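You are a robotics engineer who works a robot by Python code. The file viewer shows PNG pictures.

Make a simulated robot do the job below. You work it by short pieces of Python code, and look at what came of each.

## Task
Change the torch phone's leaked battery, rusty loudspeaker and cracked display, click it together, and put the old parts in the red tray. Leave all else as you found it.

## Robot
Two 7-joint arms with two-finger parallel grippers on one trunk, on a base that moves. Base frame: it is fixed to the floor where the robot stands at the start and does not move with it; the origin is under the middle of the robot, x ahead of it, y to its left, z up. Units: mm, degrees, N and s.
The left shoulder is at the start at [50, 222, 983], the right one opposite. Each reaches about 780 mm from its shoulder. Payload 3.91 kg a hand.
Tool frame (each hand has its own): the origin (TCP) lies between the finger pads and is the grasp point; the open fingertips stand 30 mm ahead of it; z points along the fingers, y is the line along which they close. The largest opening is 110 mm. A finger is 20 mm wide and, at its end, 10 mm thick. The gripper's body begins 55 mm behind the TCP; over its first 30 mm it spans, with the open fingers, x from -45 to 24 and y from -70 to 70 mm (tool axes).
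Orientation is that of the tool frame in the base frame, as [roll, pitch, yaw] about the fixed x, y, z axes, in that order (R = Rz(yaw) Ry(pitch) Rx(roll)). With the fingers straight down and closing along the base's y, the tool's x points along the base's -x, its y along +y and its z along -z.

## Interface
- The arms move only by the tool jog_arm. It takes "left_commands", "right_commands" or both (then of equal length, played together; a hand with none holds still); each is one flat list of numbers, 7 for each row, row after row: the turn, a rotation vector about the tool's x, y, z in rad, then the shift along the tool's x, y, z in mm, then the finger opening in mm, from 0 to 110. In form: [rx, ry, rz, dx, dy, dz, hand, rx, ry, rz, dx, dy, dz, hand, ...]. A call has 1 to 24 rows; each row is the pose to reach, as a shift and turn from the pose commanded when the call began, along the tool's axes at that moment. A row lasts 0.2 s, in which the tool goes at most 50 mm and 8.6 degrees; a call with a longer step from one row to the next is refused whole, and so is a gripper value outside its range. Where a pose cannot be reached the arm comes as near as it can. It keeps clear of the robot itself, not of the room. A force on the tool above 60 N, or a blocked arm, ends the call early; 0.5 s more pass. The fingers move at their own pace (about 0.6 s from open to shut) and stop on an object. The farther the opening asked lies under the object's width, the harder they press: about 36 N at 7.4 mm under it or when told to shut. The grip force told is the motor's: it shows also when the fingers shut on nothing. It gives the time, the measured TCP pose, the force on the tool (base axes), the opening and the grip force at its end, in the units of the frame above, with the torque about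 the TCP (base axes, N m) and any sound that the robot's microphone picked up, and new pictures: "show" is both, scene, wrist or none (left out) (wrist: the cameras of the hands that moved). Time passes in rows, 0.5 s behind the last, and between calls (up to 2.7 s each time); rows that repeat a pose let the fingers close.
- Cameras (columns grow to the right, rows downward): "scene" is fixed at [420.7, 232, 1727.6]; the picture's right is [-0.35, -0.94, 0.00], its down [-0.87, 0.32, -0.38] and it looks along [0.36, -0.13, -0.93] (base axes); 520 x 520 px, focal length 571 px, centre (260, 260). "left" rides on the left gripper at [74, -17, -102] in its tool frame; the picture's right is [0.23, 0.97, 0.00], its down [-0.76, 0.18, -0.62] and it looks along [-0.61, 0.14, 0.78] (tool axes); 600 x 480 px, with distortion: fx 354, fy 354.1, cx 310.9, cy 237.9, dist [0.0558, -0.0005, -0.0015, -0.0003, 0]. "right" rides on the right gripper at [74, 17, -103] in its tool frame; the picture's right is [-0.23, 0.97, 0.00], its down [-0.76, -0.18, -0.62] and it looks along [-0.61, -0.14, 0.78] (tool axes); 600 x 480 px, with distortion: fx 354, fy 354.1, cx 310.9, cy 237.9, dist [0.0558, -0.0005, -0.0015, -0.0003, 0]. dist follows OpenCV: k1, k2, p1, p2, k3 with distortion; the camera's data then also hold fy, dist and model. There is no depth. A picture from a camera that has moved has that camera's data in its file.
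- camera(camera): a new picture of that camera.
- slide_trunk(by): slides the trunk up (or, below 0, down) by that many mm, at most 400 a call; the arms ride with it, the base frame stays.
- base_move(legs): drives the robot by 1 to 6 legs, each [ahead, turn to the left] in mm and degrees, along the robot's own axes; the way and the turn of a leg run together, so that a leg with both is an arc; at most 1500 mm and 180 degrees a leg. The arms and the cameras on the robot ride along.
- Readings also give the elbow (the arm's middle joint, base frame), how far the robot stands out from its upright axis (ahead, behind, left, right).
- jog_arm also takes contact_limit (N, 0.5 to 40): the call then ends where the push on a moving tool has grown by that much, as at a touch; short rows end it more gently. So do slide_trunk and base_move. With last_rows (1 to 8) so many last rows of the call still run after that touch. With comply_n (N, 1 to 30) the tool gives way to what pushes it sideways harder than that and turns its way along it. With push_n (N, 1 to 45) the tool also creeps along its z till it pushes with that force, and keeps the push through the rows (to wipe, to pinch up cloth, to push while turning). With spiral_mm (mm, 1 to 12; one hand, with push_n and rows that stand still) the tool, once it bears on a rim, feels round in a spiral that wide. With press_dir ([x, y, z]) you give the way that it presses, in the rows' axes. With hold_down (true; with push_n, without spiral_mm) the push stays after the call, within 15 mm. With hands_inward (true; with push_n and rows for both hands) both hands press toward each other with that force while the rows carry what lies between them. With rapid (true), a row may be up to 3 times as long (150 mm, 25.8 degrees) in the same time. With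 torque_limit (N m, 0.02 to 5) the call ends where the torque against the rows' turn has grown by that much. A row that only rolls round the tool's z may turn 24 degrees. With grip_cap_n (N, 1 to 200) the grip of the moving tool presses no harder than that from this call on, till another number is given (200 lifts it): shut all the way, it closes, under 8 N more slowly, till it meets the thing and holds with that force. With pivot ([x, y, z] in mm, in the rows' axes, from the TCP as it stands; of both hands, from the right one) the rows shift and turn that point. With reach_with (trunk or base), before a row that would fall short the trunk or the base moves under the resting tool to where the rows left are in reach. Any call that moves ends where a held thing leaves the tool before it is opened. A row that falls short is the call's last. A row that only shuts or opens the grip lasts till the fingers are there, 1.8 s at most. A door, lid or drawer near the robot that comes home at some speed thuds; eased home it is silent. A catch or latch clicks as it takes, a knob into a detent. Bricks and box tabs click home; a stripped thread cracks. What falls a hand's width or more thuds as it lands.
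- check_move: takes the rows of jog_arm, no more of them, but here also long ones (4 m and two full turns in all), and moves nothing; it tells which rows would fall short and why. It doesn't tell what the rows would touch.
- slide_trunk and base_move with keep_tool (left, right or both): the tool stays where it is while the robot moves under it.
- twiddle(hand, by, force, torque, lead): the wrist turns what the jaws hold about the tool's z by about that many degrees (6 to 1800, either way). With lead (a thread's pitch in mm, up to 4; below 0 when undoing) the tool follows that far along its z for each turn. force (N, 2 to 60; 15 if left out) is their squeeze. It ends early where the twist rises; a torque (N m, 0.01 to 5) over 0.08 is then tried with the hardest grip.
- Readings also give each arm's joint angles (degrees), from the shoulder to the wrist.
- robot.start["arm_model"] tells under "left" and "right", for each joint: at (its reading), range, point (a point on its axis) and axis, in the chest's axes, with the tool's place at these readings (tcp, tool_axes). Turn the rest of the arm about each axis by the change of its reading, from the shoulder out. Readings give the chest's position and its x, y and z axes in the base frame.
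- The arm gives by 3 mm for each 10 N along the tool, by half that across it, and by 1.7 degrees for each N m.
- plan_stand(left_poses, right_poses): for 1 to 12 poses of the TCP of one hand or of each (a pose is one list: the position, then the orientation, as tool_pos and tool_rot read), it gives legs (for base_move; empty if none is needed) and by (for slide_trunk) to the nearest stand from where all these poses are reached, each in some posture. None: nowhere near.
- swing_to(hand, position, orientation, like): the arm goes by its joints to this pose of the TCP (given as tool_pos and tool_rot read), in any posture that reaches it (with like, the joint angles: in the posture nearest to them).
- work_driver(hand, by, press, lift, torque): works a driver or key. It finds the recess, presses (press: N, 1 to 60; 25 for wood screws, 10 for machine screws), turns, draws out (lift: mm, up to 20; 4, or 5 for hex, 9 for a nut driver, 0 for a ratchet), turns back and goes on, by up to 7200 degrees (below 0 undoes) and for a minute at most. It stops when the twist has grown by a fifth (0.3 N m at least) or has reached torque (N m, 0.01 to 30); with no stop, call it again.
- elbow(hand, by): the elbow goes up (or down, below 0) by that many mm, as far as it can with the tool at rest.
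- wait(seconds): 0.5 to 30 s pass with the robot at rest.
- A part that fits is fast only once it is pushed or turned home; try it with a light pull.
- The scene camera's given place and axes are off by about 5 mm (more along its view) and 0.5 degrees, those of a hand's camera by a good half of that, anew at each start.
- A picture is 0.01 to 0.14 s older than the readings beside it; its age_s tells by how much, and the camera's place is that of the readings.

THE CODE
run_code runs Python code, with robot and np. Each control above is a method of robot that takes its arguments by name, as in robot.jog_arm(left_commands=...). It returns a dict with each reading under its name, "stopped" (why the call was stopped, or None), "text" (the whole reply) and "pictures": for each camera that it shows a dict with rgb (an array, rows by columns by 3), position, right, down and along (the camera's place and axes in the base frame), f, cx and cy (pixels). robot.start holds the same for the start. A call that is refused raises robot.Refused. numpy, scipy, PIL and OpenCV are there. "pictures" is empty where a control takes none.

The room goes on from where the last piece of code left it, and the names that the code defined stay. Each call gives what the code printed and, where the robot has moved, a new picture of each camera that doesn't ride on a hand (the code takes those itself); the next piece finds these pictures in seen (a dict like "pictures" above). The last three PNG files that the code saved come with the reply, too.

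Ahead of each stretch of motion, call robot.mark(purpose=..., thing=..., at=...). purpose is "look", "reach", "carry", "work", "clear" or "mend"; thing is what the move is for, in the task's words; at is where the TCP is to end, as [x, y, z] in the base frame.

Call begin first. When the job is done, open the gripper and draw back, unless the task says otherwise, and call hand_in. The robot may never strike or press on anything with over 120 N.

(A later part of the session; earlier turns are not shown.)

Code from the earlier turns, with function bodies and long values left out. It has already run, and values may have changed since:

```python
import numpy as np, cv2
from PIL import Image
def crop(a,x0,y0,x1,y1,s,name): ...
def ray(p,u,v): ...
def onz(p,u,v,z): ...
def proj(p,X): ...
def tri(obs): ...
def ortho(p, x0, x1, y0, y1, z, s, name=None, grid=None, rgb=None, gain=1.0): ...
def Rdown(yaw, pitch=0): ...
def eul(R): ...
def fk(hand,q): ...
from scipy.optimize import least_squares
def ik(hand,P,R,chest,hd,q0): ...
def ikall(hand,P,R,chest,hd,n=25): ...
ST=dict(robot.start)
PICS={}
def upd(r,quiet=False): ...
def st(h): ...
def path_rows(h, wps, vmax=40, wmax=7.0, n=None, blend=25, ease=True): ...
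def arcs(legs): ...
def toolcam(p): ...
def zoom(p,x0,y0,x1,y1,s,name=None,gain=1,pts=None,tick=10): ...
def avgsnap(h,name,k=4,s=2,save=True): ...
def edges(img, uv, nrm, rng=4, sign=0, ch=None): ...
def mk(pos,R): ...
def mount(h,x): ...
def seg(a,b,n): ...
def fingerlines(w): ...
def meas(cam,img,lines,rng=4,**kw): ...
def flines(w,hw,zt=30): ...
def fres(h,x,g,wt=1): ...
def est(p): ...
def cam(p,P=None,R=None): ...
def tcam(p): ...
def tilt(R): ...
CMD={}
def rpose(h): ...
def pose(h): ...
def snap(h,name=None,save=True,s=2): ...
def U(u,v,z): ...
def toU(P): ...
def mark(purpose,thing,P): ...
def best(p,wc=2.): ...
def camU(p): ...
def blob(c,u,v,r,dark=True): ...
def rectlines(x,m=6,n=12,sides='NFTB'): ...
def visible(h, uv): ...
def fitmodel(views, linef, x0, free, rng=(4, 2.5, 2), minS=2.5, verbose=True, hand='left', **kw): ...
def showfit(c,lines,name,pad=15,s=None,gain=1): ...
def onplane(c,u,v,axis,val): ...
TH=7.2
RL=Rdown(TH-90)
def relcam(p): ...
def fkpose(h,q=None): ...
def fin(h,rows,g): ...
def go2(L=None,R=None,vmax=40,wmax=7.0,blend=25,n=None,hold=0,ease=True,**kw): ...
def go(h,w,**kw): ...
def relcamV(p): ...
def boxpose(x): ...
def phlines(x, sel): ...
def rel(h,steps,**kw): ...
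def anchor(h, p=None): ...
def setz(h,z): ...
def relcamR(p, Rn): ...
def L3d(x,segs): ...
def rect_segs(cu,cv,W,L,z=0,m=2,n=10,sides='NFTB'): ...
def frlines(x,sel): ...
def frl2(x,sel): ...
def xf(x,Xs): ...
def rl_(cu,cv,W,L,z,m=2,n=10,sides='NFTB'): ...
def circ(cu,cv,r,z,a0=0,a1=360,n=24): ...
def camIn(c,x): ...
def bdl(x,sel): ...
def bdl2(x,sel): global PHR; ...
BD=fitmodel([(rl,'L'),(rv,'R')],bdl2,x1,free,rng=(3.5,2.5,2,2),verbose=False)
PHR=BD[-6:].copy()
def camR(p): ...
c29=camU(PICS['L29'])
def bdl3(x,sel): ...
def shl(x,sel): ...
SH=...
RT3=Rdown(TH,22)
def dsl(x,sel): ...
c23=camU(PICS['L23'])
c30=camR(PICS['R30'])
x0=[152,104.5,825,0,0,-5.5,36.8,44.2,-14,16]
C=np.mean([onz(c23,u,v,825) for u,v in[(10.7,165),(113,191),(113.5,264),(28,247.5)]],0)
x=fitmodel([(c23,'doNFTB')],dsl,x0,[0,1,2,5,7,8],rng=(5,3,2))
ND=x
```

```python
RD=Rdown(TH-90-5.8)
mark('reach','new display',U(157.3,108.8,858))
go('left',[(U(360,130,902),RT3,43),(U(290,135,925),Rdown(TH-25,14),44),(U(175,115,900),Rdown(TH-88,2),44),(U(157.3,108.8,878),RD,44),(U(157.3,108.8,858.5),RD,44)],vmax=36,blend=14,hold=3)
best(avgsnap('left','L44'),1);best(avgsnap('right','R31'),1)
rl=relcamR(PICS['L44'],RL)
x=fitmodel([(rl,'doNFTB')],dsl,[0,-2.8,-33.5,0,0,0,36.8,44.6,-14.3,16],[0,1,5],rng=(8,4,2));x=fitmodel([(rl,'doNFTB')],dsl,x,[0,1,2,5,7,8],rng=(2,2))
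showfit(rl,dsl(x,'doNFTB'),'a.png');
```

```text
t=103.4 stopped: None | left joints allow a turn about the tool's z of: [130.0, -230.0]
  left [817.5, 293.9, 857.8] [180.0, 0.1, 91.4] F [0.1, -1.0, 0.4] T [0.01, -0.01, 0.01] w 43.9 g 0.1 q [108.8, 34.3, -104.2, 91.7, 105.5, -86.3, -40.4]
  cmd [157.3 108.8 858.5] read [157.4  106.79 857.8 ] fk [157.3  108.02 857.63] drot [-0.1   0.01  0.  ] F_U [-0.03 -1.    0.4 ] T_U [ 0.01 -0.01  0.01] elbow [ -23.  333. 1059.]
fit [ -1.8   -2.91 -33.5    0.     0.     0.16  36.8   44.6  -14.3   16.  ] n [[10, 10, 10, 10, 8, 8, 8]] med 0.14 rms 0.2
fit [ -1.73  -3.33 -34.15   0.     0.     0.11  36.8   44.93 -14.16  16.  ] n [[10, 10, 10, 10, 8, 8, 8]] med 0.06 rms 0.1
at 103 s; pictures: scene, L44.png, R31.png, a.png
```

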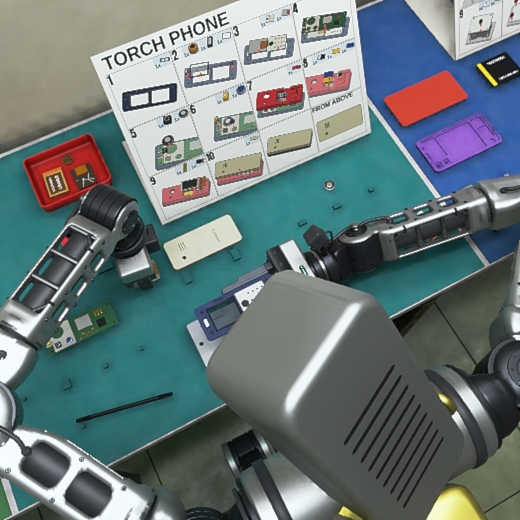

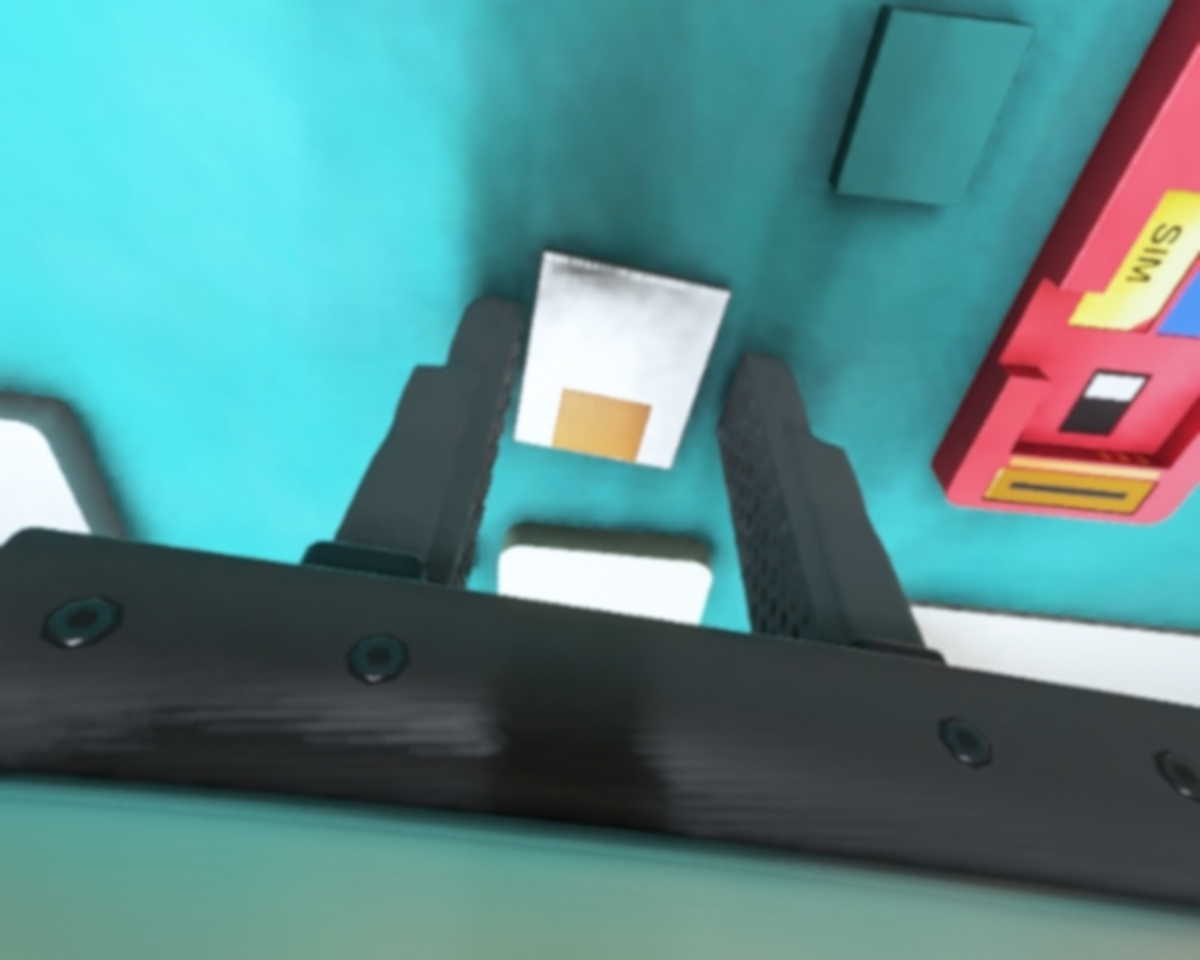

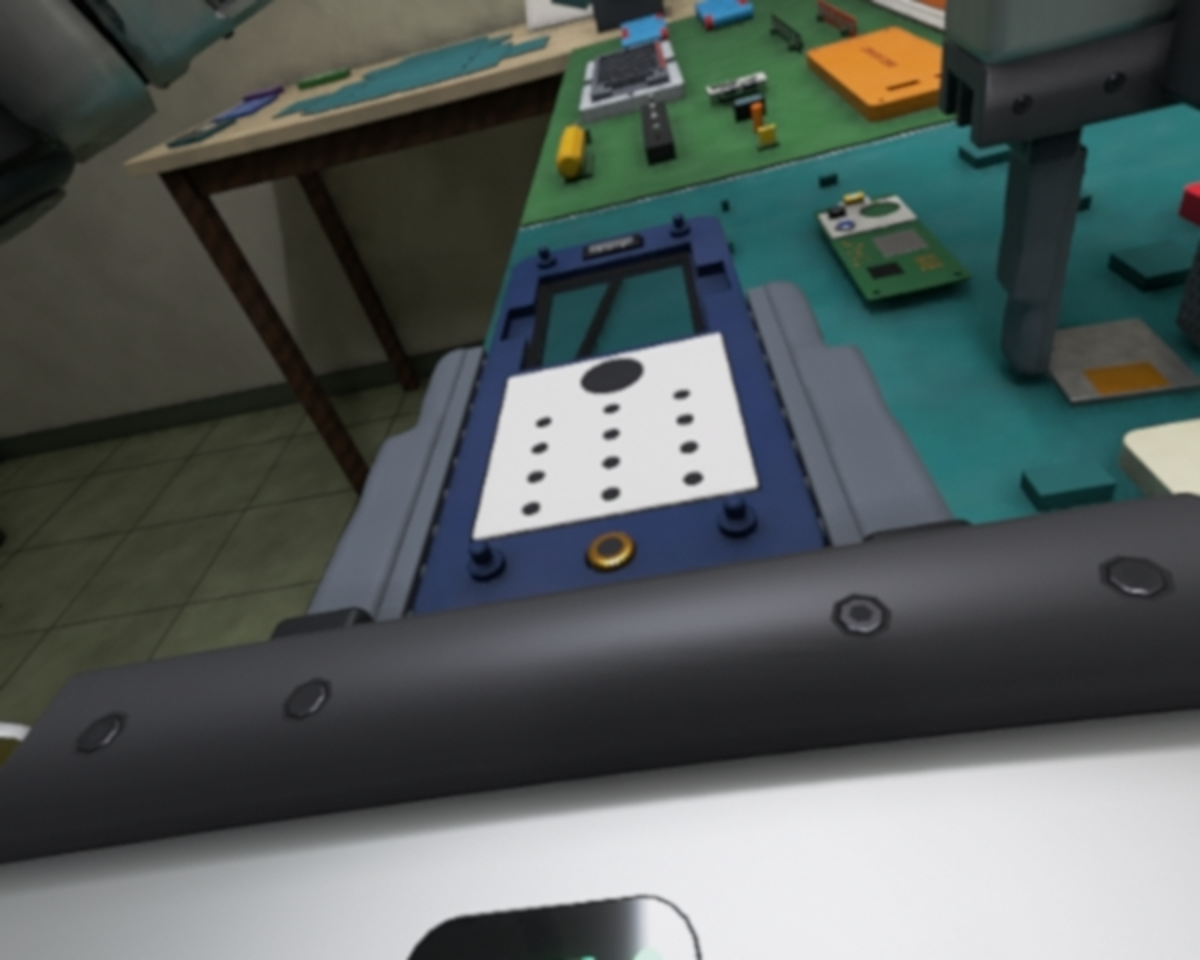

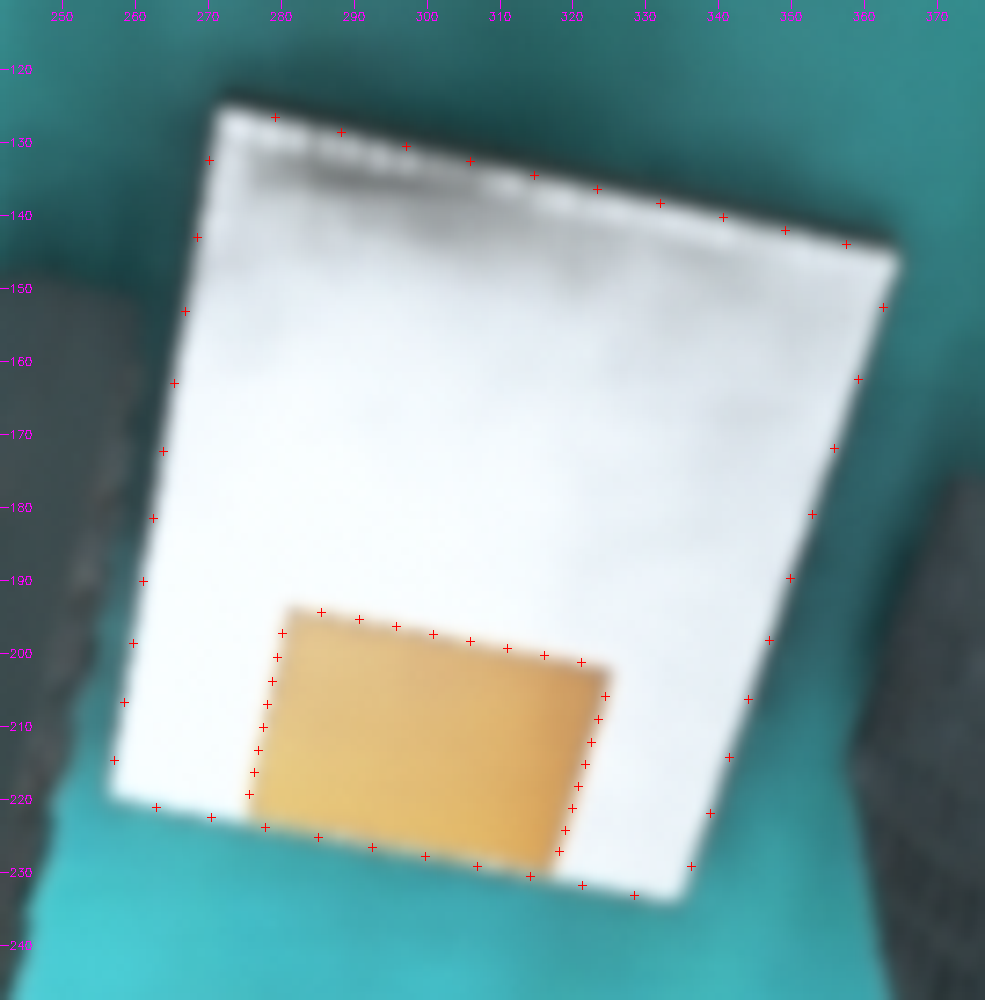

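```python
P0=toU(CMD['left'][0])
mark('reach','new display',U(155.8,108.8,853.5))
r=rel('left',[(-.8,0,-2,44),(-1.5,0,-3.8,44)]+[(-1.5,0,-z,44) for z in (4.6,5.3,6,6.7,7.4,8.1,8.8,9.5)],contact_limit=2)
P,R=anchor('left');best(avgsnap('left','L45',save=False),0.01)
rl=relcamR(PICS['L45'],RL);x[:3]=[0,-3.3,-28]
x=fitmodel([(rl,'doNFTB')],dsl,x,[0,1,5],rng=(6,3,2));x=fitmodel([(rl,'doNFTB')],dsl,x,[0,1,2,5],rng=(2,2));XMAT=x.copy()
```

```text
t=105.5 stopped: stopped in row 8 (left hand): the force on the tool changed by as much as was asked; the commanded pose now lies on the row's line, as far along as the tool got | left joints allow a turn about the tool's z of: [130.0, -230.0] ; stopped in row 8 (left hand): the force on the tool changed by as much as was asked; the commanded pose now lies on the row's line, as far along as the tool got
  left [816.2, 296.3, 853.4] [180.0, 0.1, 91.4] F [0.2, -0.3, 0.3] T [0.02, -0.01, 0.02] w 43.9 g 0.1 q [108.3, 34.7, -104.3, 92.4, 105.0, -85.8, -40.1]
  cmd [155.8 108.8 849. ] read [156.41 109.33 853.4 ] fk [155.73 108.84 852.63] drot [-0.1   0.01  0.  ] F_U [ 0.16 -0.32  0.3 ] T_U [ 0.02 -0.01  0.02] elbow [ -22.  335. 1057.]
  !! stopped: chain uncertain
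  anchor [156.41 109.33 853.4 ] [156.3  108.78 853.64] [155.73 108.84 852.63] old [155.8 108.8 849. ]
fit [ -0.41  -3.31 -28.     0.     0.    -0.32  36.8   44.93 -14.16  16.  ] n [[10, 10, 10, 10, 8, 8, 8]] med 0.23 rms 0.44
fit [ -0.33  -4.08 -29.24   0.     0.     0.04  36.8   44.93 -14.16  16.  ] n [[10, 10, 10, 10, 8, 8, 8]] med 0.09 rms 0.11
at 105 s; pictures: scene
```

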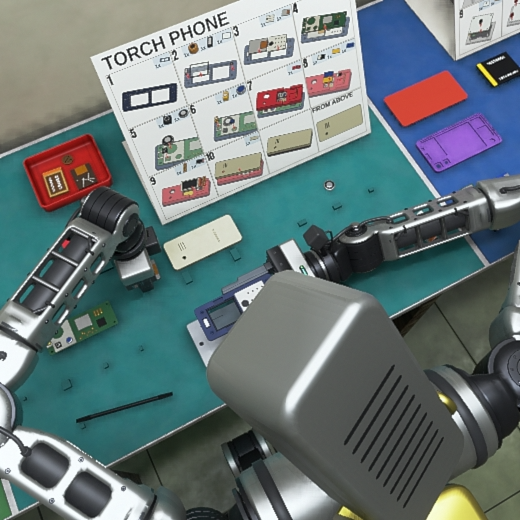

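```python
setz('left',853.2)
for n in('L39','L40','L41'):
    c=relcamR(PICS[n],RL);xo=fitmodel([(c,'doNFB' if n=='L41' else 'doNF')],dsl,[0,-3,-29.7,0,0,0,36.8,44.93,-14.16,16],[0,1,2,5],rng=(3,2))
def osl(x,sel): return xf(x[:6],rl_(0,-14.3,19.8,16,0,2,10,'NFT')+(rl_(0,-14.3,19.8,16,0,2,10,'B') if sel else []))
for n in('L38','L41','L44','L45'):
    c=relcamR(PICS[n],RL);z=-34 if n in('L38','L44') else -29.5;u=-1.5 if n in('L38','L44') else 0
    fitmodel([(c,'B')],osl,[u,-3.3,z,0,0,0],[0,1,2,5],rng=(3,2),ch=[1,0,-1.])
a=zoom(PICS['L41'],245,115,385,250,5,gain=1.3);b=zoom(PICS['L45'],245,115,385,250,5);Image.fromarray(np.hstack([a,b])).save('a.png')
c29r=camIn(relcamV(PICS['R29']),PHR)
print([onplane(c29r,300,v,1,2.2).round(2) for v in(143.3,150.3)],[onplane(camIn(relcamV(PICS['R25']),PHR),305,v,1,2.2).round(2) for v in(171.3,174.3)])
```

```text
fit [ -0.04  -4.15 -31.71   0.     0.    -0.1   36.8   44.93 -14.16  16.  ] n [[10, 10, 8, 8, 8]] med 0.21 rms 0.65
fit [  0.23  -3.94 -31.3    0.     0.     0.09  36.8   44.93 -14.16  16.  ] n [[10, 10, 8, 8, 8]] med 0.17 rms 0.64
fit [  0.12  -3.57 -30.83   0.     0.     0.29  36.8   44.93 -14.16  16.  ] n [[10, 9, 10, 8, 8, 8]] med 0.16 rms 0.57
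fit [ -1.76  -2.04 -32.34   0.     0.    -0.16] n [[10, 10, 10, 10]] med 0.07 rms 0.09
fit [ -0.19  -1.56 -28.07   0.     0.     0.11] n [[10, 10, 10, 10]] med 0.04 rms 0.16
fit [ -1.62  -3.71 -34.73   0.     0.    -0.1 ] n [[10, 10, 10, 10]] med 0.09 rms 0.12
fit [ -0.29  -4.39 -29.66   0.     0.    -0.01] n [[10, 10, 10, 10]] med 0.07 rms 0.1
[array([ 0.75,  2.2 , 12.27]), array([0.09, 2.2 , 9.69])] [array([-0.17,  2.2 ,  1.04]), array([-0.48,  2.2 , -0.19])]
at 105 s; pictures: a.png
```

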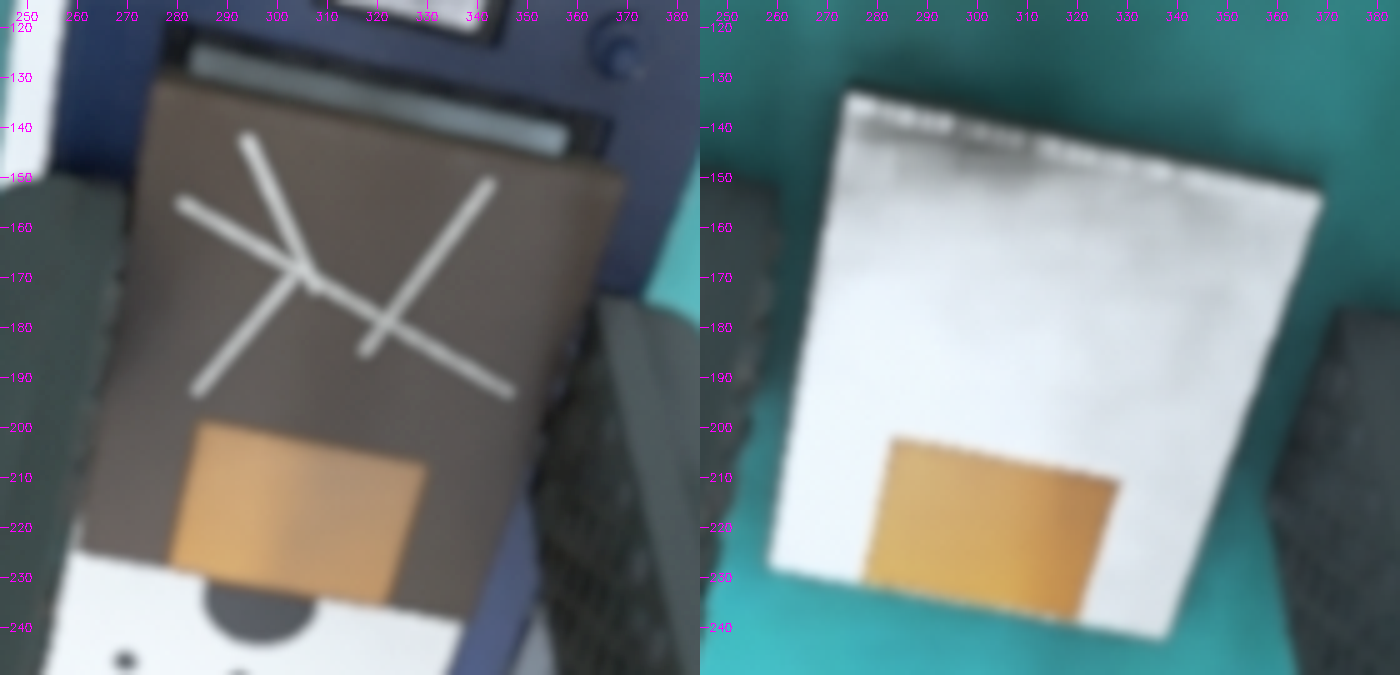

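```python
r=rel('left',[(-.3,-.5,0.4,43),(-.3,-.5,0.4,0),(-.3,-.5,0.4,0)],grip_cap_n=9)
best(avgsnap('left','L46',save=False),1)
assert 35.5<ST['left_gripper_width']<38
c=relcamR(PICS['L46'],RL);XN=fitmodel([(c,'doNFTB')],dsl,XMAT,[0,1,2,5],rng=(3,2))
mark('carry','new display',U(-0.2,28,953))
go('left',[(U(155.5,108.3,885),RD,0),(U(125,95,965),Rdown(TH-94),0),(U(20,38,990),RL,0),(U(-0.2,28,978),RL,0),(U(-0.2,28,959),RL,0)],vmax=32,blend=14,hold=5)
best(avgsnap('left','L47'),1);best(avgsnap('right','R32',save=False),1)
zoom(PICS['R32'],190,60,420,210,6,'a.png',gain=1.6);
```

```text
t=106.9 stopped: None | left joints allow a turn about the tool's z of: [130.0, -230.0]
  left [817.1, 297.1, 855.2] [180.0, 0.1, 91.4] F [-0.6, -0.8, 0.2] T [0.03, 0.0, -0.01] w 36.8 g 7.5 q [108.4, 34.7, -104.2, 92.3, 105.0, -85.9, -40.1]
  cmd [155.5 108.3 853.6] read [157.41 110.01 855.2 ] fk [156.31 108.98 854.02] drot [-0.1   0.01  0.  ] F_U [-0.7  -0.72  0.2 ] T_U [ 0.03 -0.   -0.01] elbow [ -22.  335. 1060.]
fit [  0.17  -4.16 -30.04   0.     0.     0.02  36.8   44.93 -14.16  16.  ] n [[10, 10, 10, 10, 8, 8, 8]] med 0.06 rms 0.1
t=110.2 stopped: None | left joints allow a turn about the tool's z of: [170.0, -210.0]
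  left [672.4, 196.2, 960.2] [-179.8, -0.1, 97.0] F [0.1, -0.3, -0.7] T [0.01, -0.05, 0.03] w 36.8 g 7.1 q [125.5, 29.7, -94.2, 114.1, 123.8, -90.2, -6.6]
  cmd [ -0.2  28.  959. ] read [  1.2   28.04 960.2 ] fk [  0.55  28.47 958.81] drot [ 0.1  0.2 -0.2] F_U [ 0.06 -0.31 -0.7 ] T_U [ 0.   -0.05  0.03] elbow [ -45.  310. 1137.]
at 110 s; pictures: scene, L47.png, a.png
```

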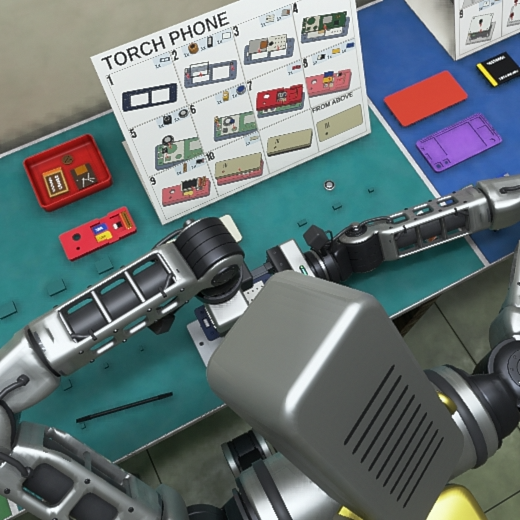

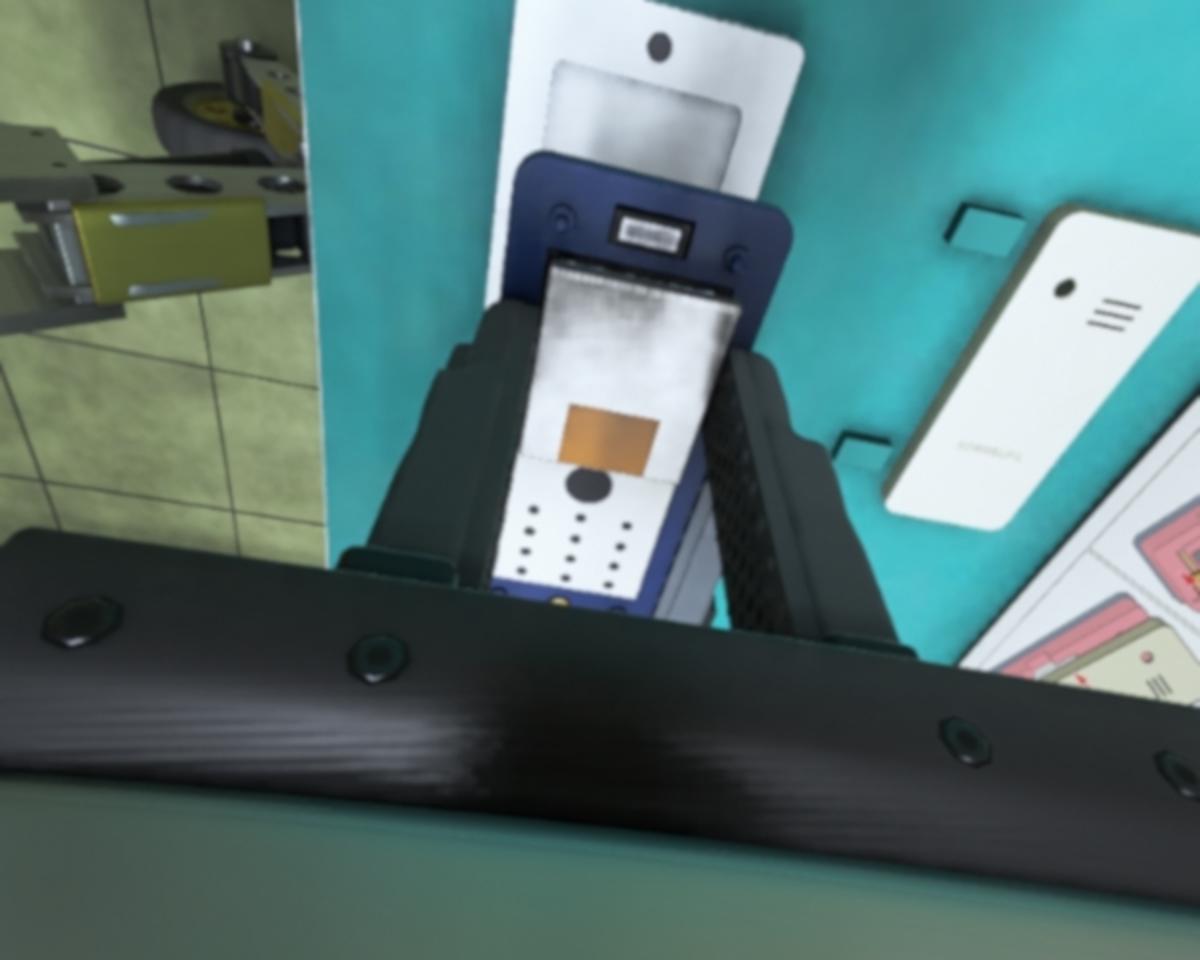

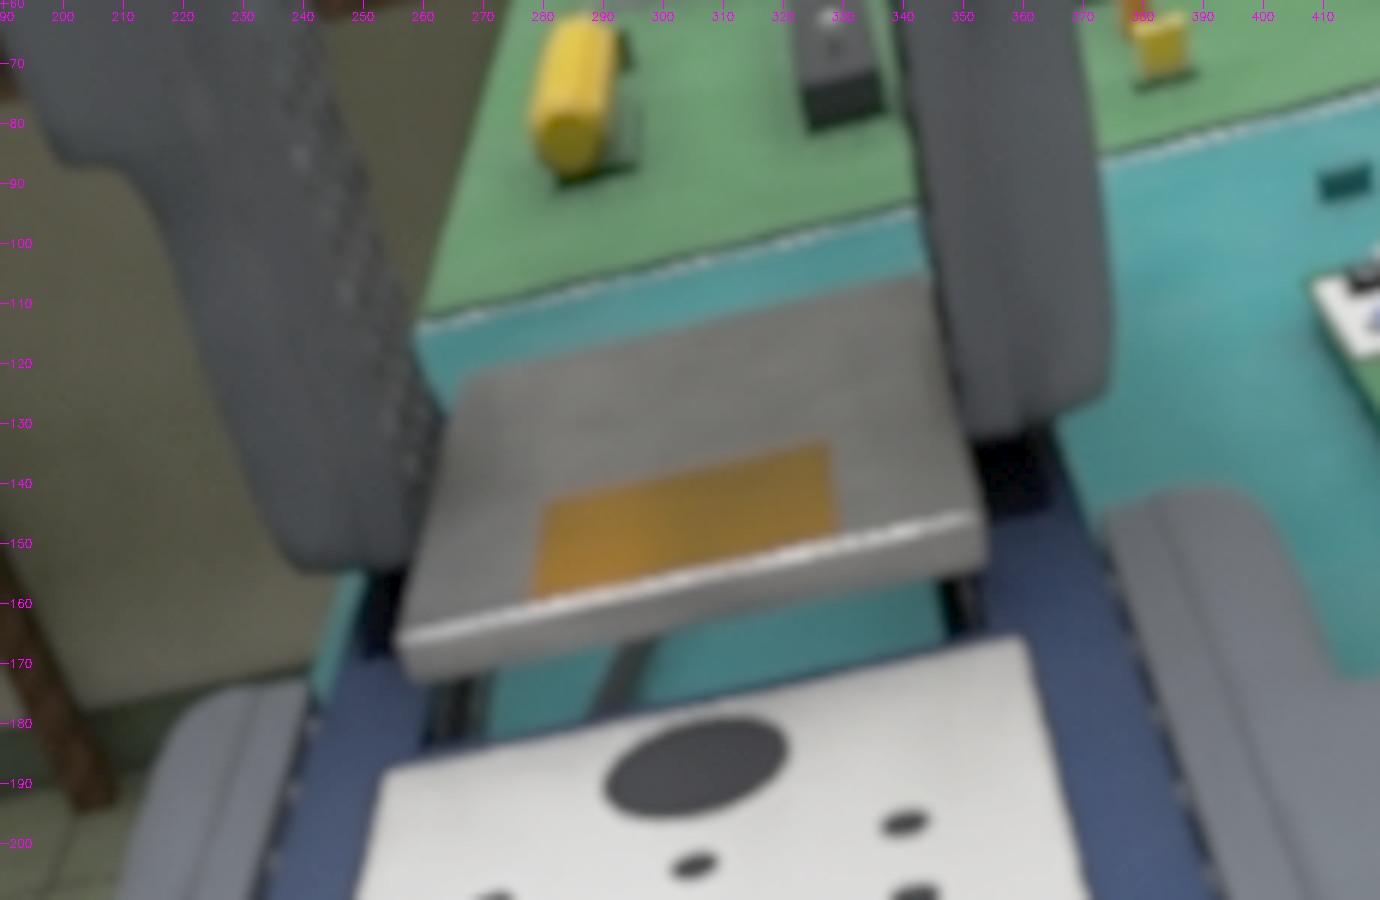

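```python
PHR=BD[-6:].copy()
cR=camIn(relcamV(PICS['R25']),PHR);cL=camIn(relcamR(PICS['L38'],RL),SH[:6])
DOTS=[]
for v in(-19.3,-26.5,-33.9,-41.2):
    for u in(-11.8,0,11.8):
        a=blob(cR,*proj(cR,[u,v,.3])[0],7 if v>-30 else 8);b=blob(cL,*proj(cL,[u,v,.3])[0],4)
        DOTS.append(tri([(cR,*a),(cL,*b)])[0])
DOTS=np.array(DOTS);print(DOTS.T)
def earl(x,sel): return rl_(x[0],x[1],x[2],x[3],x[4],.8,6)
EAR=fitmodel([(cL,'')],earl,[0,53.6,11.5,4.6,.8],[0,1,2,3],rng=(3,2),sign=0)
def outl(x,sel): return [seg([x[0]+x[1]/2,38,-.9],[x[0]+x[1]/2,55,-.9],6),seg([x[0]-x[1]/2,40,-.9],[x[0]-x[1]/2,55,-.9],6),seg([-18,x[2],-4],[8,x[2],-4],8)]
OUT=fitmodel([(cL,'')],outl,[0,53.2,62.5],[0,1,2],rng=(3,2))
def locL(name,Rn,x0,dots=slice(0,12),extra=None):
    c=relcamR(PICS[name],Rn);x=np.array(x0,float)
    Ls=earl(EAR,'')+outl(OUT,'')
    for it,rg in enumerate((5,3,2)):
        ci=camIn(c,x);ob=meas(ci,c['f32'],Ls,rg)
        uv=[blob(ci,*p,4) for p in proj(ci,DOTS[dots])]
        def res(x):
            ci=camIn(c,x);r=list((proj(ci,DOTS[dots])-uv).ravel())
            for X,(q,n,s,d) in zip(Ls,ob): r+=list((((proj(ci,X)-q)*n).sum(1))[s>3]*.6)
            return np.r_[r,x[3:5]/1.0]
        s=least_squares(res,x,loss='cauchy',f_scale=.4);x=s.x
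    print(name,'TCP in phone',camIn(dict(c,position=np.zeros(3)),x)['position'],x[3:],'med',np.median(np.abs(s.fun)).round(2))
    return x,camIn(c,x)
def orng(x,sel): return xf(x[:6],rl_(0,-14.3,19.8,16,0,2,10,sel))
def dstereo(ln,rn,x0,z0):
    x,cl=locL(ln,RL,x0);cr=camIn(relcamV(PICS[rn]),PHR)
    y=fitmodel([(cl,'NFTB'),(cr,'NFTB')],orng,[0,24.2,z0,0,0,0],[0,1,2,5],rng=(5,3,2),ch=[1,0,-1.]);return x,y
xa,ya=dstereo('L38','R26',SH[:6],1.1)
xb,yb=dstereo('L40','R28',[0,-27.2,-31,0,0,0],1.1)
xc,yc=dstereo('L41','R29',[0,-27.2,-42.3,0,0,0],12.3)
xd,yd=dstereo('L47','R32',[-.5,-27.2,-36.5,0,0,0],7)
```

```text
[[-11.98  -0.13  11.73 -12.01  -0.14  11.7  -11.97  -0.17  11.69 -12.07  -0.15  11.65]
 [-19.25 -19.27 -19.29 -26.59 -26.6  -26.65 -33.99 -34.01 -34.   -41.35 -41.36 -41.52]
 [  0.43   0.4    0.37   0.42   0.39   0.4    0.44   0.44   0.42   0.43   0.44   0.5 ]]
fit [-0.44 53.42 11.28  4.39  0.8 ] n [[6, 6, 6, 6]] med 0.04 rms 0.07
fit [-0.01 53.15 62.35] n [[6, 6, 8]] med 0.06 rms 0.11
L38 TCP in phone [ 1.3  27.64 35.11] [ 0.05 -0.13 -0.07] med 0.04
fit [-0.33 24.44  1.12  0.    0.   -0.17] n [[10, 10, 10, 10], [10, 10, 10, 10]] med 0.1 rms 0.19
L40 TCP in phone [-0.31 26.85 30.88] [-0.27  0.01  0.21] med 0.04
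fit [-0.28 24.31  1.09  0.    0.   -0.3 ] n [[10, 10, 10, 10], [10, 10, 10, 10]] med 0.1 rms 0.19
L41 TCP in phone [-0.24 27.19 41.98] [-0.17 -0.1   0.14] med 0.05
fit [-0.18 24.65 12.25  0.    0.   -0.15] n [[10, 10, 10, 10], [10, 10, 10, 10]] med 0.13 rms 0.23
L47 TCP in phone [ 0.93 27.27 36.08] [-0.25 -0.24  0.24] med 0.05
fit [ 1.18 24.33  7.36  0.    0.   -1.7 ] n [[10, 10, 10, 10], [10, 10, 10, 10]] med 0.4 rms 0.68
at 110 s; pictures: none, as the robot has not moved
```

```python
xd,cl=locL('L47',RL,xd);cr=camIn(relcamV(PICS['R32']),PHR)
def nds(x,sel):
    L=rl_(-0.3,-14.3,19.8,16,0,2,10,'NFT')
    if sel=='L': L+=rl_(0,0,36.8,x[6],0,3,10,'T')+[seg([-18.4,12,0],[-18.4,19,0],4),seg([18.4,14,0],[18.4,19,0],3)]
    else: L+=rl_(0,0,36.8,x[6],0,3,10,'T')+[seg([-18.4,-19,0],[-18.4,-10,0],4)]
    return xf(x[:6],L)
y=fitmodel([(cl,'L'),(cr,'R')],nds,[1,23.6,7,0,0,0,44.6],[0,1,2,5,6],rng=(4,2,2))
y2=fitmodel([(cl,'NFTB'),(cr,'NFT')],orng,y[:6],[0,1,2,5],rng=(2,2),ch=[1,0,-1.])
ya2=fitmodel([(locL('L40',RL,xb)[1],'NFTB'),(camIn(relcamV(PICS['R28']),PHR),'NFT')],orng,yb,[0,1,2,5],rng=(2,2),ch=[1,0,-1.])
full=lambda y:xf(y[:6],rl_(0,0,36.8,44.6,0,0,8)+rl_(-.3,-14.3,19.8,16,0,0,6)+rl_(0,0,36.8,44.6,-2.6,0,8,'B'))
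a=showfit(cl,full(y),None,s=5.5,pad=10);b=showfit(cr,full(y),None,s=7,gain=1.5,pad=10)
H=max(a.shape[0],b.shape[0]);Image.fromarray(np.hstack([np.pad(i,((0,H-i.shape[0]),(0,0),(0,0))) for i in(a,b)])).save('a.png')
```

```text
L47 TCP in phone [ 0.93 27.27 36.08] [-0.25 -0.24  0.24] med 0.05
fit [ 0.99 24.16  7.27  0.    0.    0.12 43.97] n [[10, 10, 10, 10, 4, 3], [10, 10, 10, 10, 4]] med 0.2 rms 0.3
fit [ 1.15 24.31  7.33  0.    0.   -1.64] n [[10, 10, 10, 10], [10, 10, 10]] med 0.35 rms 0.49
L40 TCP in phone [-0.31 26.85 30.88] [-0.27  0.01  0.21] med 0.04
fit [-0.27 24.32  1.11  0.    0.   -0.32] n [[10, 10, 10, 10], [10, 10, 10]] med 0.1 rms 0.19
at 110 s; pictures: a.png
```

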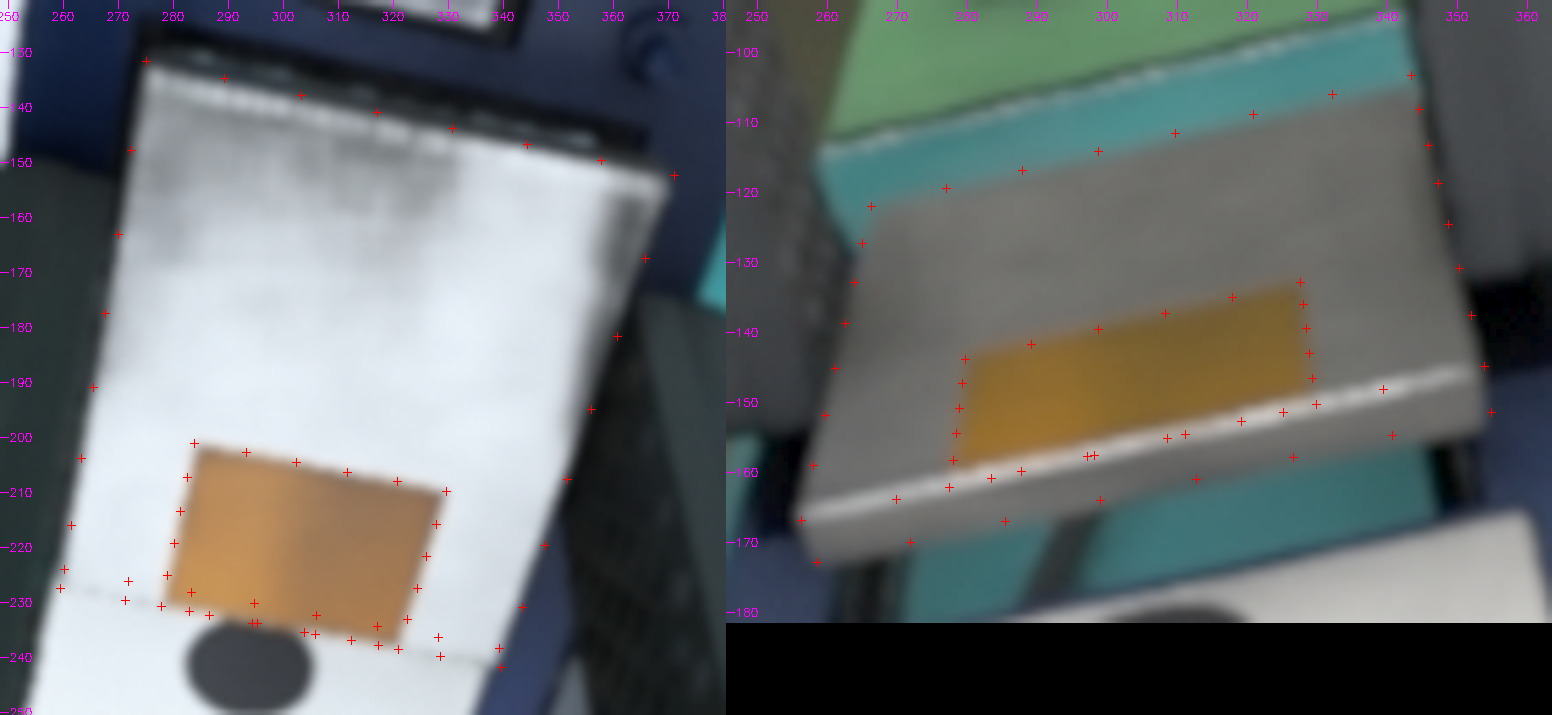

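```python
for rn,v,ztop,guess in(('R28',26.85,1.1,None),('R29',27.19,12.25,None),('R32',27.27,7.3,None)):
    c=camIn(relcamV(PICS[rn]),PHR);u0={'R28':-.3,'R29':-.24,'R32':.93}[rn];out=[]
    for s in(-1,1):
        X=seg([u0+s*20,v-9.5,ztop-1.5],[u0+s*23,v-9.5,ztop-1.5],4)
        q,n,sg,d=meas(c,c['f32'],[X],3)[0];out.append([round(float(onplane(c,*p,1,v-9.5)[2]-ztop),2) for p in q])
    print(rn,out)
cr30=camIn(relcamV(PICS['R30']),PHR);ortho(cr30,-30,30,-5,65,-0.6,16,'a.png',5,gain=1.8);
```

```text
R28 [[-1.93, -1.92, -1.95, -1.97], [-2.08, -2.04, -2.06, -2.07]]
R29 [[-1.22, -1.29, -1.15, -0.95], [-0.78, -0.77, -0.59, -1.24]]
R32 [[-2.9, -1.75, -1.74, -2.88], [-2.19, -2.28, -2.21, -1.96]]
at 110 s; pictures: a.png
```

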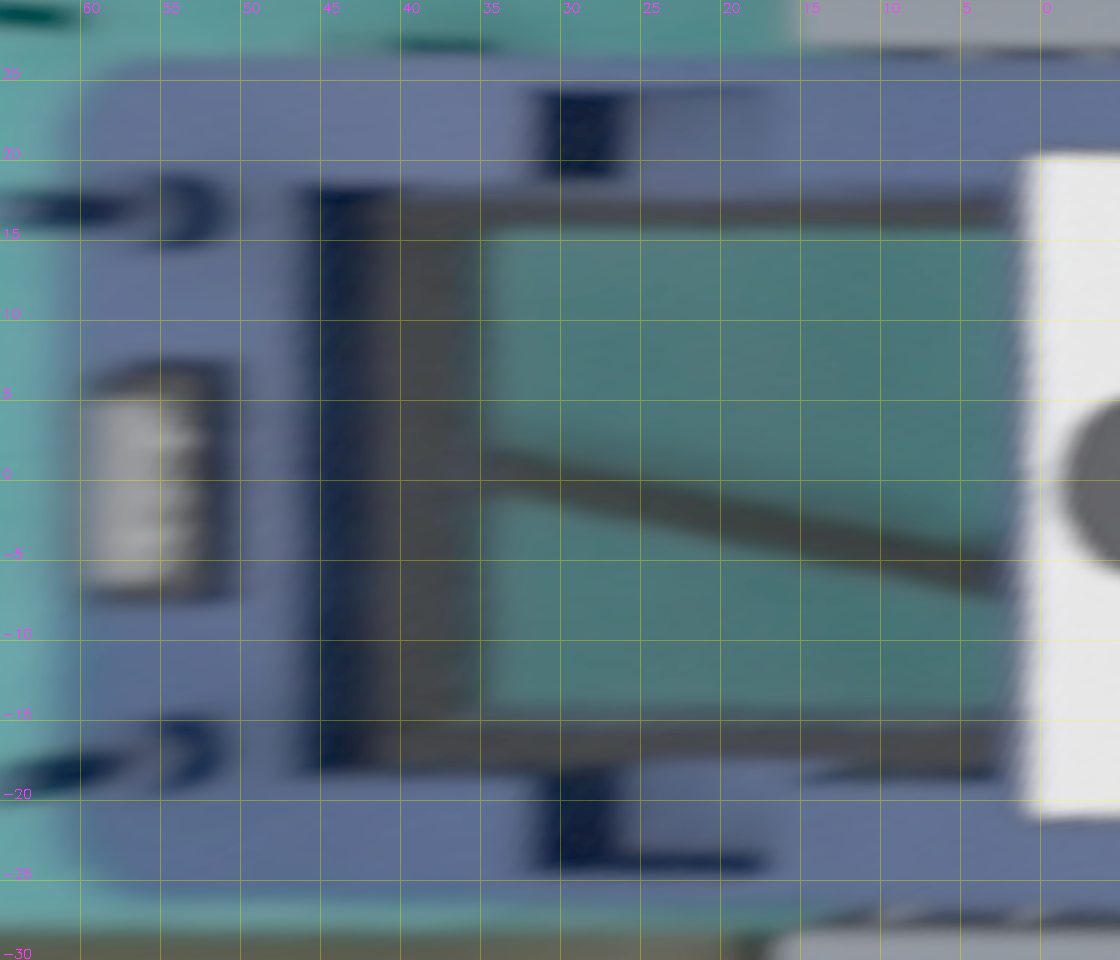

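```python
r=rel('left',[(-.6,0,-2,0),(-1,0,-3.5,0),(-1,0,-4,0),(-1,0,-4,0),(-1,0,-4,0)])
best(avgsnap('left','L48',save=False),1);best(avgsnap('right','R33',save=False),1)
xd,cl=locL('L48',RL,xd+[1,0,4,0,0,0]);cr=camIn(relcamV(PICS['R33']),PHR)
y=fitmodel([(cl,'L'),(cr,'R')],nds,y+[-1,0,-4,0,0,0,0],[0,1,2,5],rng=(4,2,2))
```

```text
t=111.3 stopped: None | left joints allow a turn about the tool's z of: [170.0, -210.0]
  left [671.3, 195.9, 955.1] [-179.8, -0.1, 97.0] F [0.4, -0.7, 0.2] T [-0.02, 0.03, 0.02] w 36.8 g 7.0 q [125.1, 29.7, -94.4, 114.7, 123.3, -89.6, -6.1]
  cmd [ -1.2  28.  955. ] read [  0.07  27.88 955.1 ] fk [ -0.14  27.82 954.42] drot [ 0.1  0.2 -0.2] F_U [ 0.31 -0.74  0.2 ] T_U [-0.02  0.03  0.02] elbow [ -43.  314. 1136.]
L48 TCP in phone [-0.33 26.76 31.72] [-0.23 -0.23  0.25] med 0.04
fit [-0.24 23.7   2.97  0.    0.    0.   43.97] n [[10, 10, 10, 10, 4, 3], [10, 10, 10, 7, 4]] med 0.19 rms 0.3
at 111 s; pictures: scene
```

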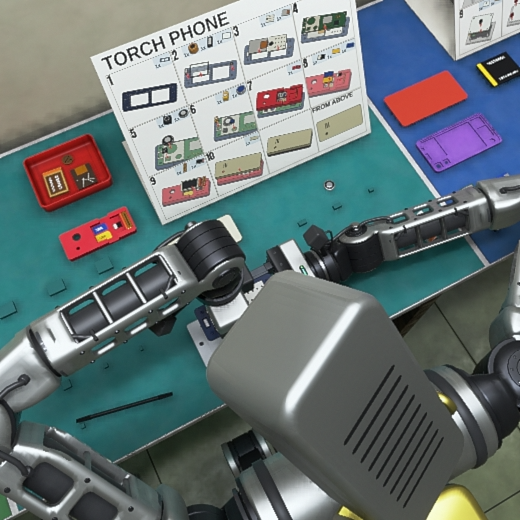

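```python
r=rel('left',[(.1,.5,0,0),(.1,.5,-.2,0),(.1,.5,-.8,0),(.1,.5,-1.5,0),(.1,.5,-1.5,0),(.1,.5,-1.5,0)]);st('right')
best(avgsnap('left','L49',save=False),1);best(avgsnap('right','R34',save=False),1)
xd,cl=locL('L49',RL,xd+[0,-.5,1,0,0,0]);cr=camIn(relcamV(PICS['R34']),PHR)
y=fitmodel([(cl,'L'),(cr,'R')],nds,y+[0,.5,-1,0,0,0,0],[0,1,2,3,4,5],rng=(4,2,2))
a=zoom(PICS['R34'],230,100,390,200,7,gain=1.6);b=zoom(PICS['R28'],230,100,390,200,7,gain=1.6);Image.fromarray(np.vstack([a,b])).save('a.png')
```

```text
t=112.6 stopped: None | left joints allow a turn about the tool's z of: [170.0, -210.0]
  left [670.7, 196.5, 954.7] [-179.9, -0.1, 97.0] F [0.8, 0.3, 0.8] T [0.0, 0.0, -0.03] w 36.8 g 6.9 q [125.1, 29.9, -94.3, 115.0, 123.2, -89.5, -5.9]
  cmd [ -1.1  28.5 953.5] read [ -0.45  28.55 954.7 ] fk [ -0.76  28.28 954.33] drot [ 0.1  0.1 -0.2] F_U [0.83 0.2  0.8 ] T_U [ 0.    0.   -0.03] elbow [ -46.  314. 1134.]
  right [676.6, 152.9, 915.6] [24.6, -89.9, -107.4] F [-1.6, -0.6, -1.3] T [0.03, -0.03, 0.01] w 53.5 g 35.9 q [85.1, 51.2, -100.1, 130.0, 28.0, 13.6, -130.3]
L49 TCP in phone [-0.42 27.39 31.27] [-0.27 -0.36  0.28] med 0.06
fit [-0.38 24.32  2.5  -0.16  0.78 -0.05 43.97] n [[10, 10, 10, 10, 4, 3], [10, 10, 10, 8, 4]] med 0.14 rms 0.28
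at 113 s; pictures: scene, a.png
```

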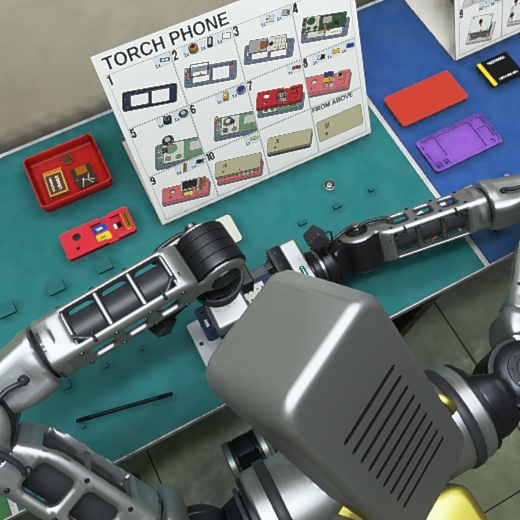

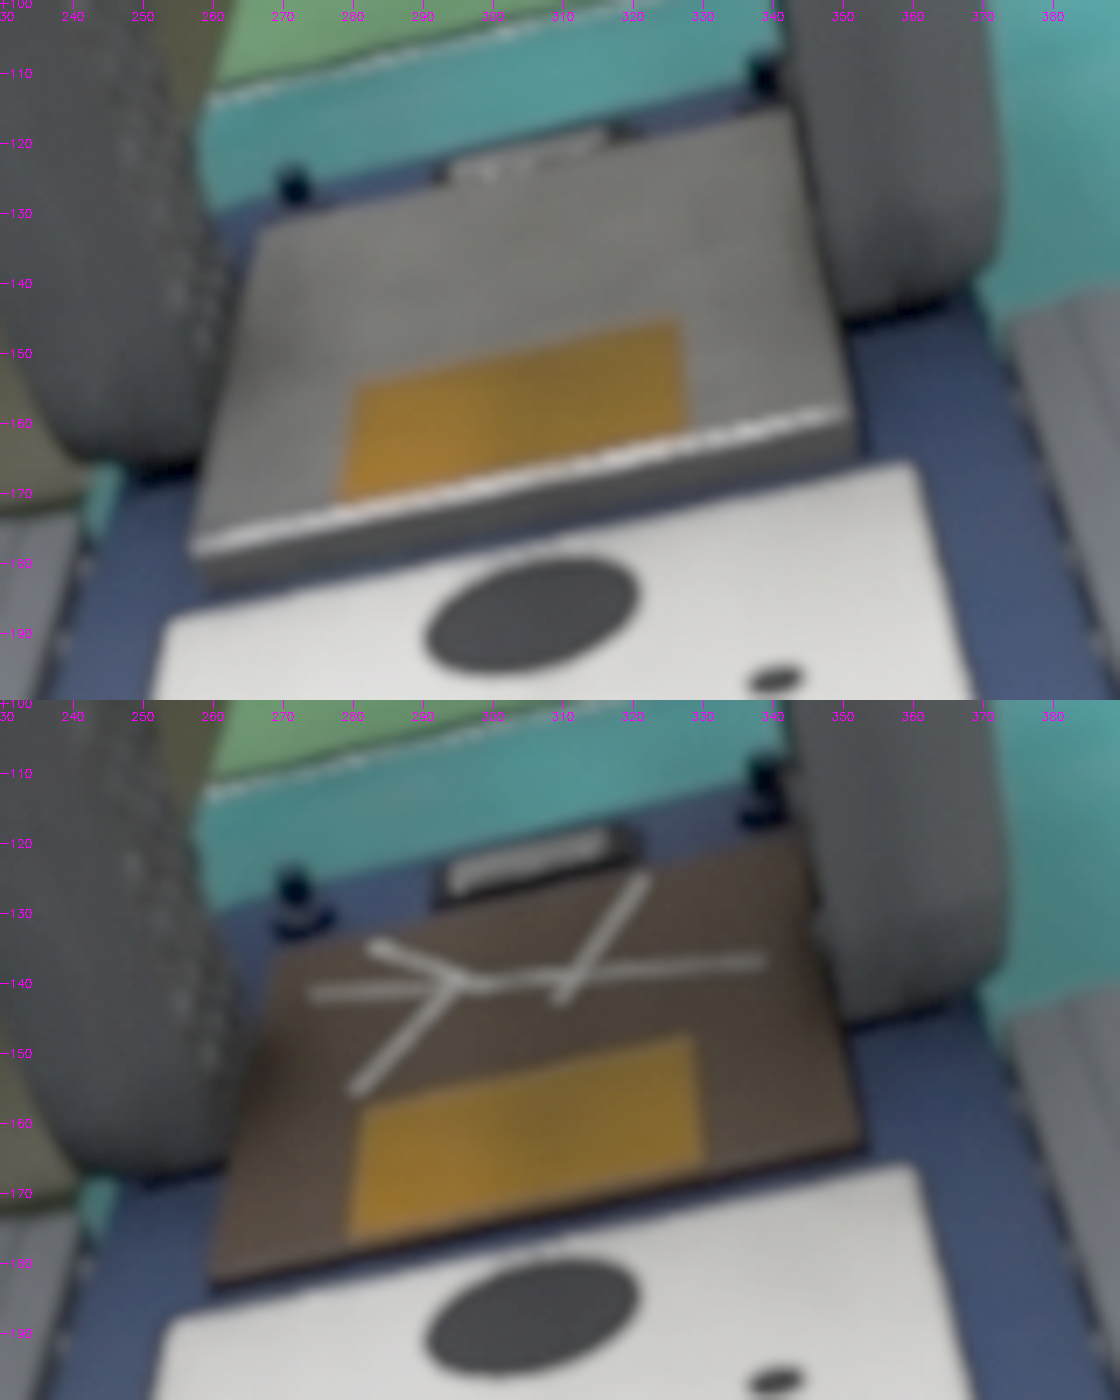

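```python
r=rel('left',[(.3,0,0,0),(.6,0,-.1,0),(.6,0,-.4,0),(.6,0,-.4,0),(.6,0,-.4,0)]);st('right')
best(avgsnap('left','L50',save=False),1);best(avgsnap('right','R35',save=False),1)
xd,cl=locL('L50',RL,xd);cr=camIn(relcamV(PICS['R35']),PHR)
y=fitmodel([(cl,'L'),(cr,'R')],nds,y,[0,1,2,3,4,5],rng=(3,2,2))
a=zoom(PICS['R35'],230,100,390,200,7,gain=1.6);b=zoom(PICS['R28'],230,100,390,200,7,gain=1.6);Image.fromarray(np.vstack([a,b])).save('a.png')
```

```text
t=113.7 stopped: None | left joints allow a turn about the tool's z of: [170.0, -210.0]
  left [670.8, 197.1, 953.1] [-179.9, -0.1, 97.0] F [-1.0, 0.1, 1.5] T [-0.02, 0.0, 0.0] w 36.8 g 7.5 q [124.9, 29.9, -94.4, 114.9, 123.0, -89.5, -6.1]
  cmd [ -0.5  28.5 953.1] read [ -0.27  29.14 953.1 ] fk [  0.35  28.51 953.24] drot [ 0.1  0.1 -0.2] F_U [-0.98  0.22  1.5 ] T_U [-0.02  0.    0.  ] elbow [ -46.  314. 1134.]
  right [678.1, 154.0, 914.4] [-94.7, -89.9, 11.8] F [-0.2, 0.1, -2.1] T [-0.04, 0.0, -0.05] w 53.5 g 36.3 q [85.1, 51.2, -100.2, 130.0, 28.0, 13.4, -130.1]
L50 TCP in phone [-0.16 27.39 31.03] [-0.32 -0.15  0.19] med 0.04
fit [-0.01 24.32  2.18 -0.08  0.54  0.08 43.97] n [[10, 10, 10, 10, 4, 3], [9, 10, 10, 10, 4]] med 0.14 rms 0.3
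at 114 s; pictures: scene, a.png
```

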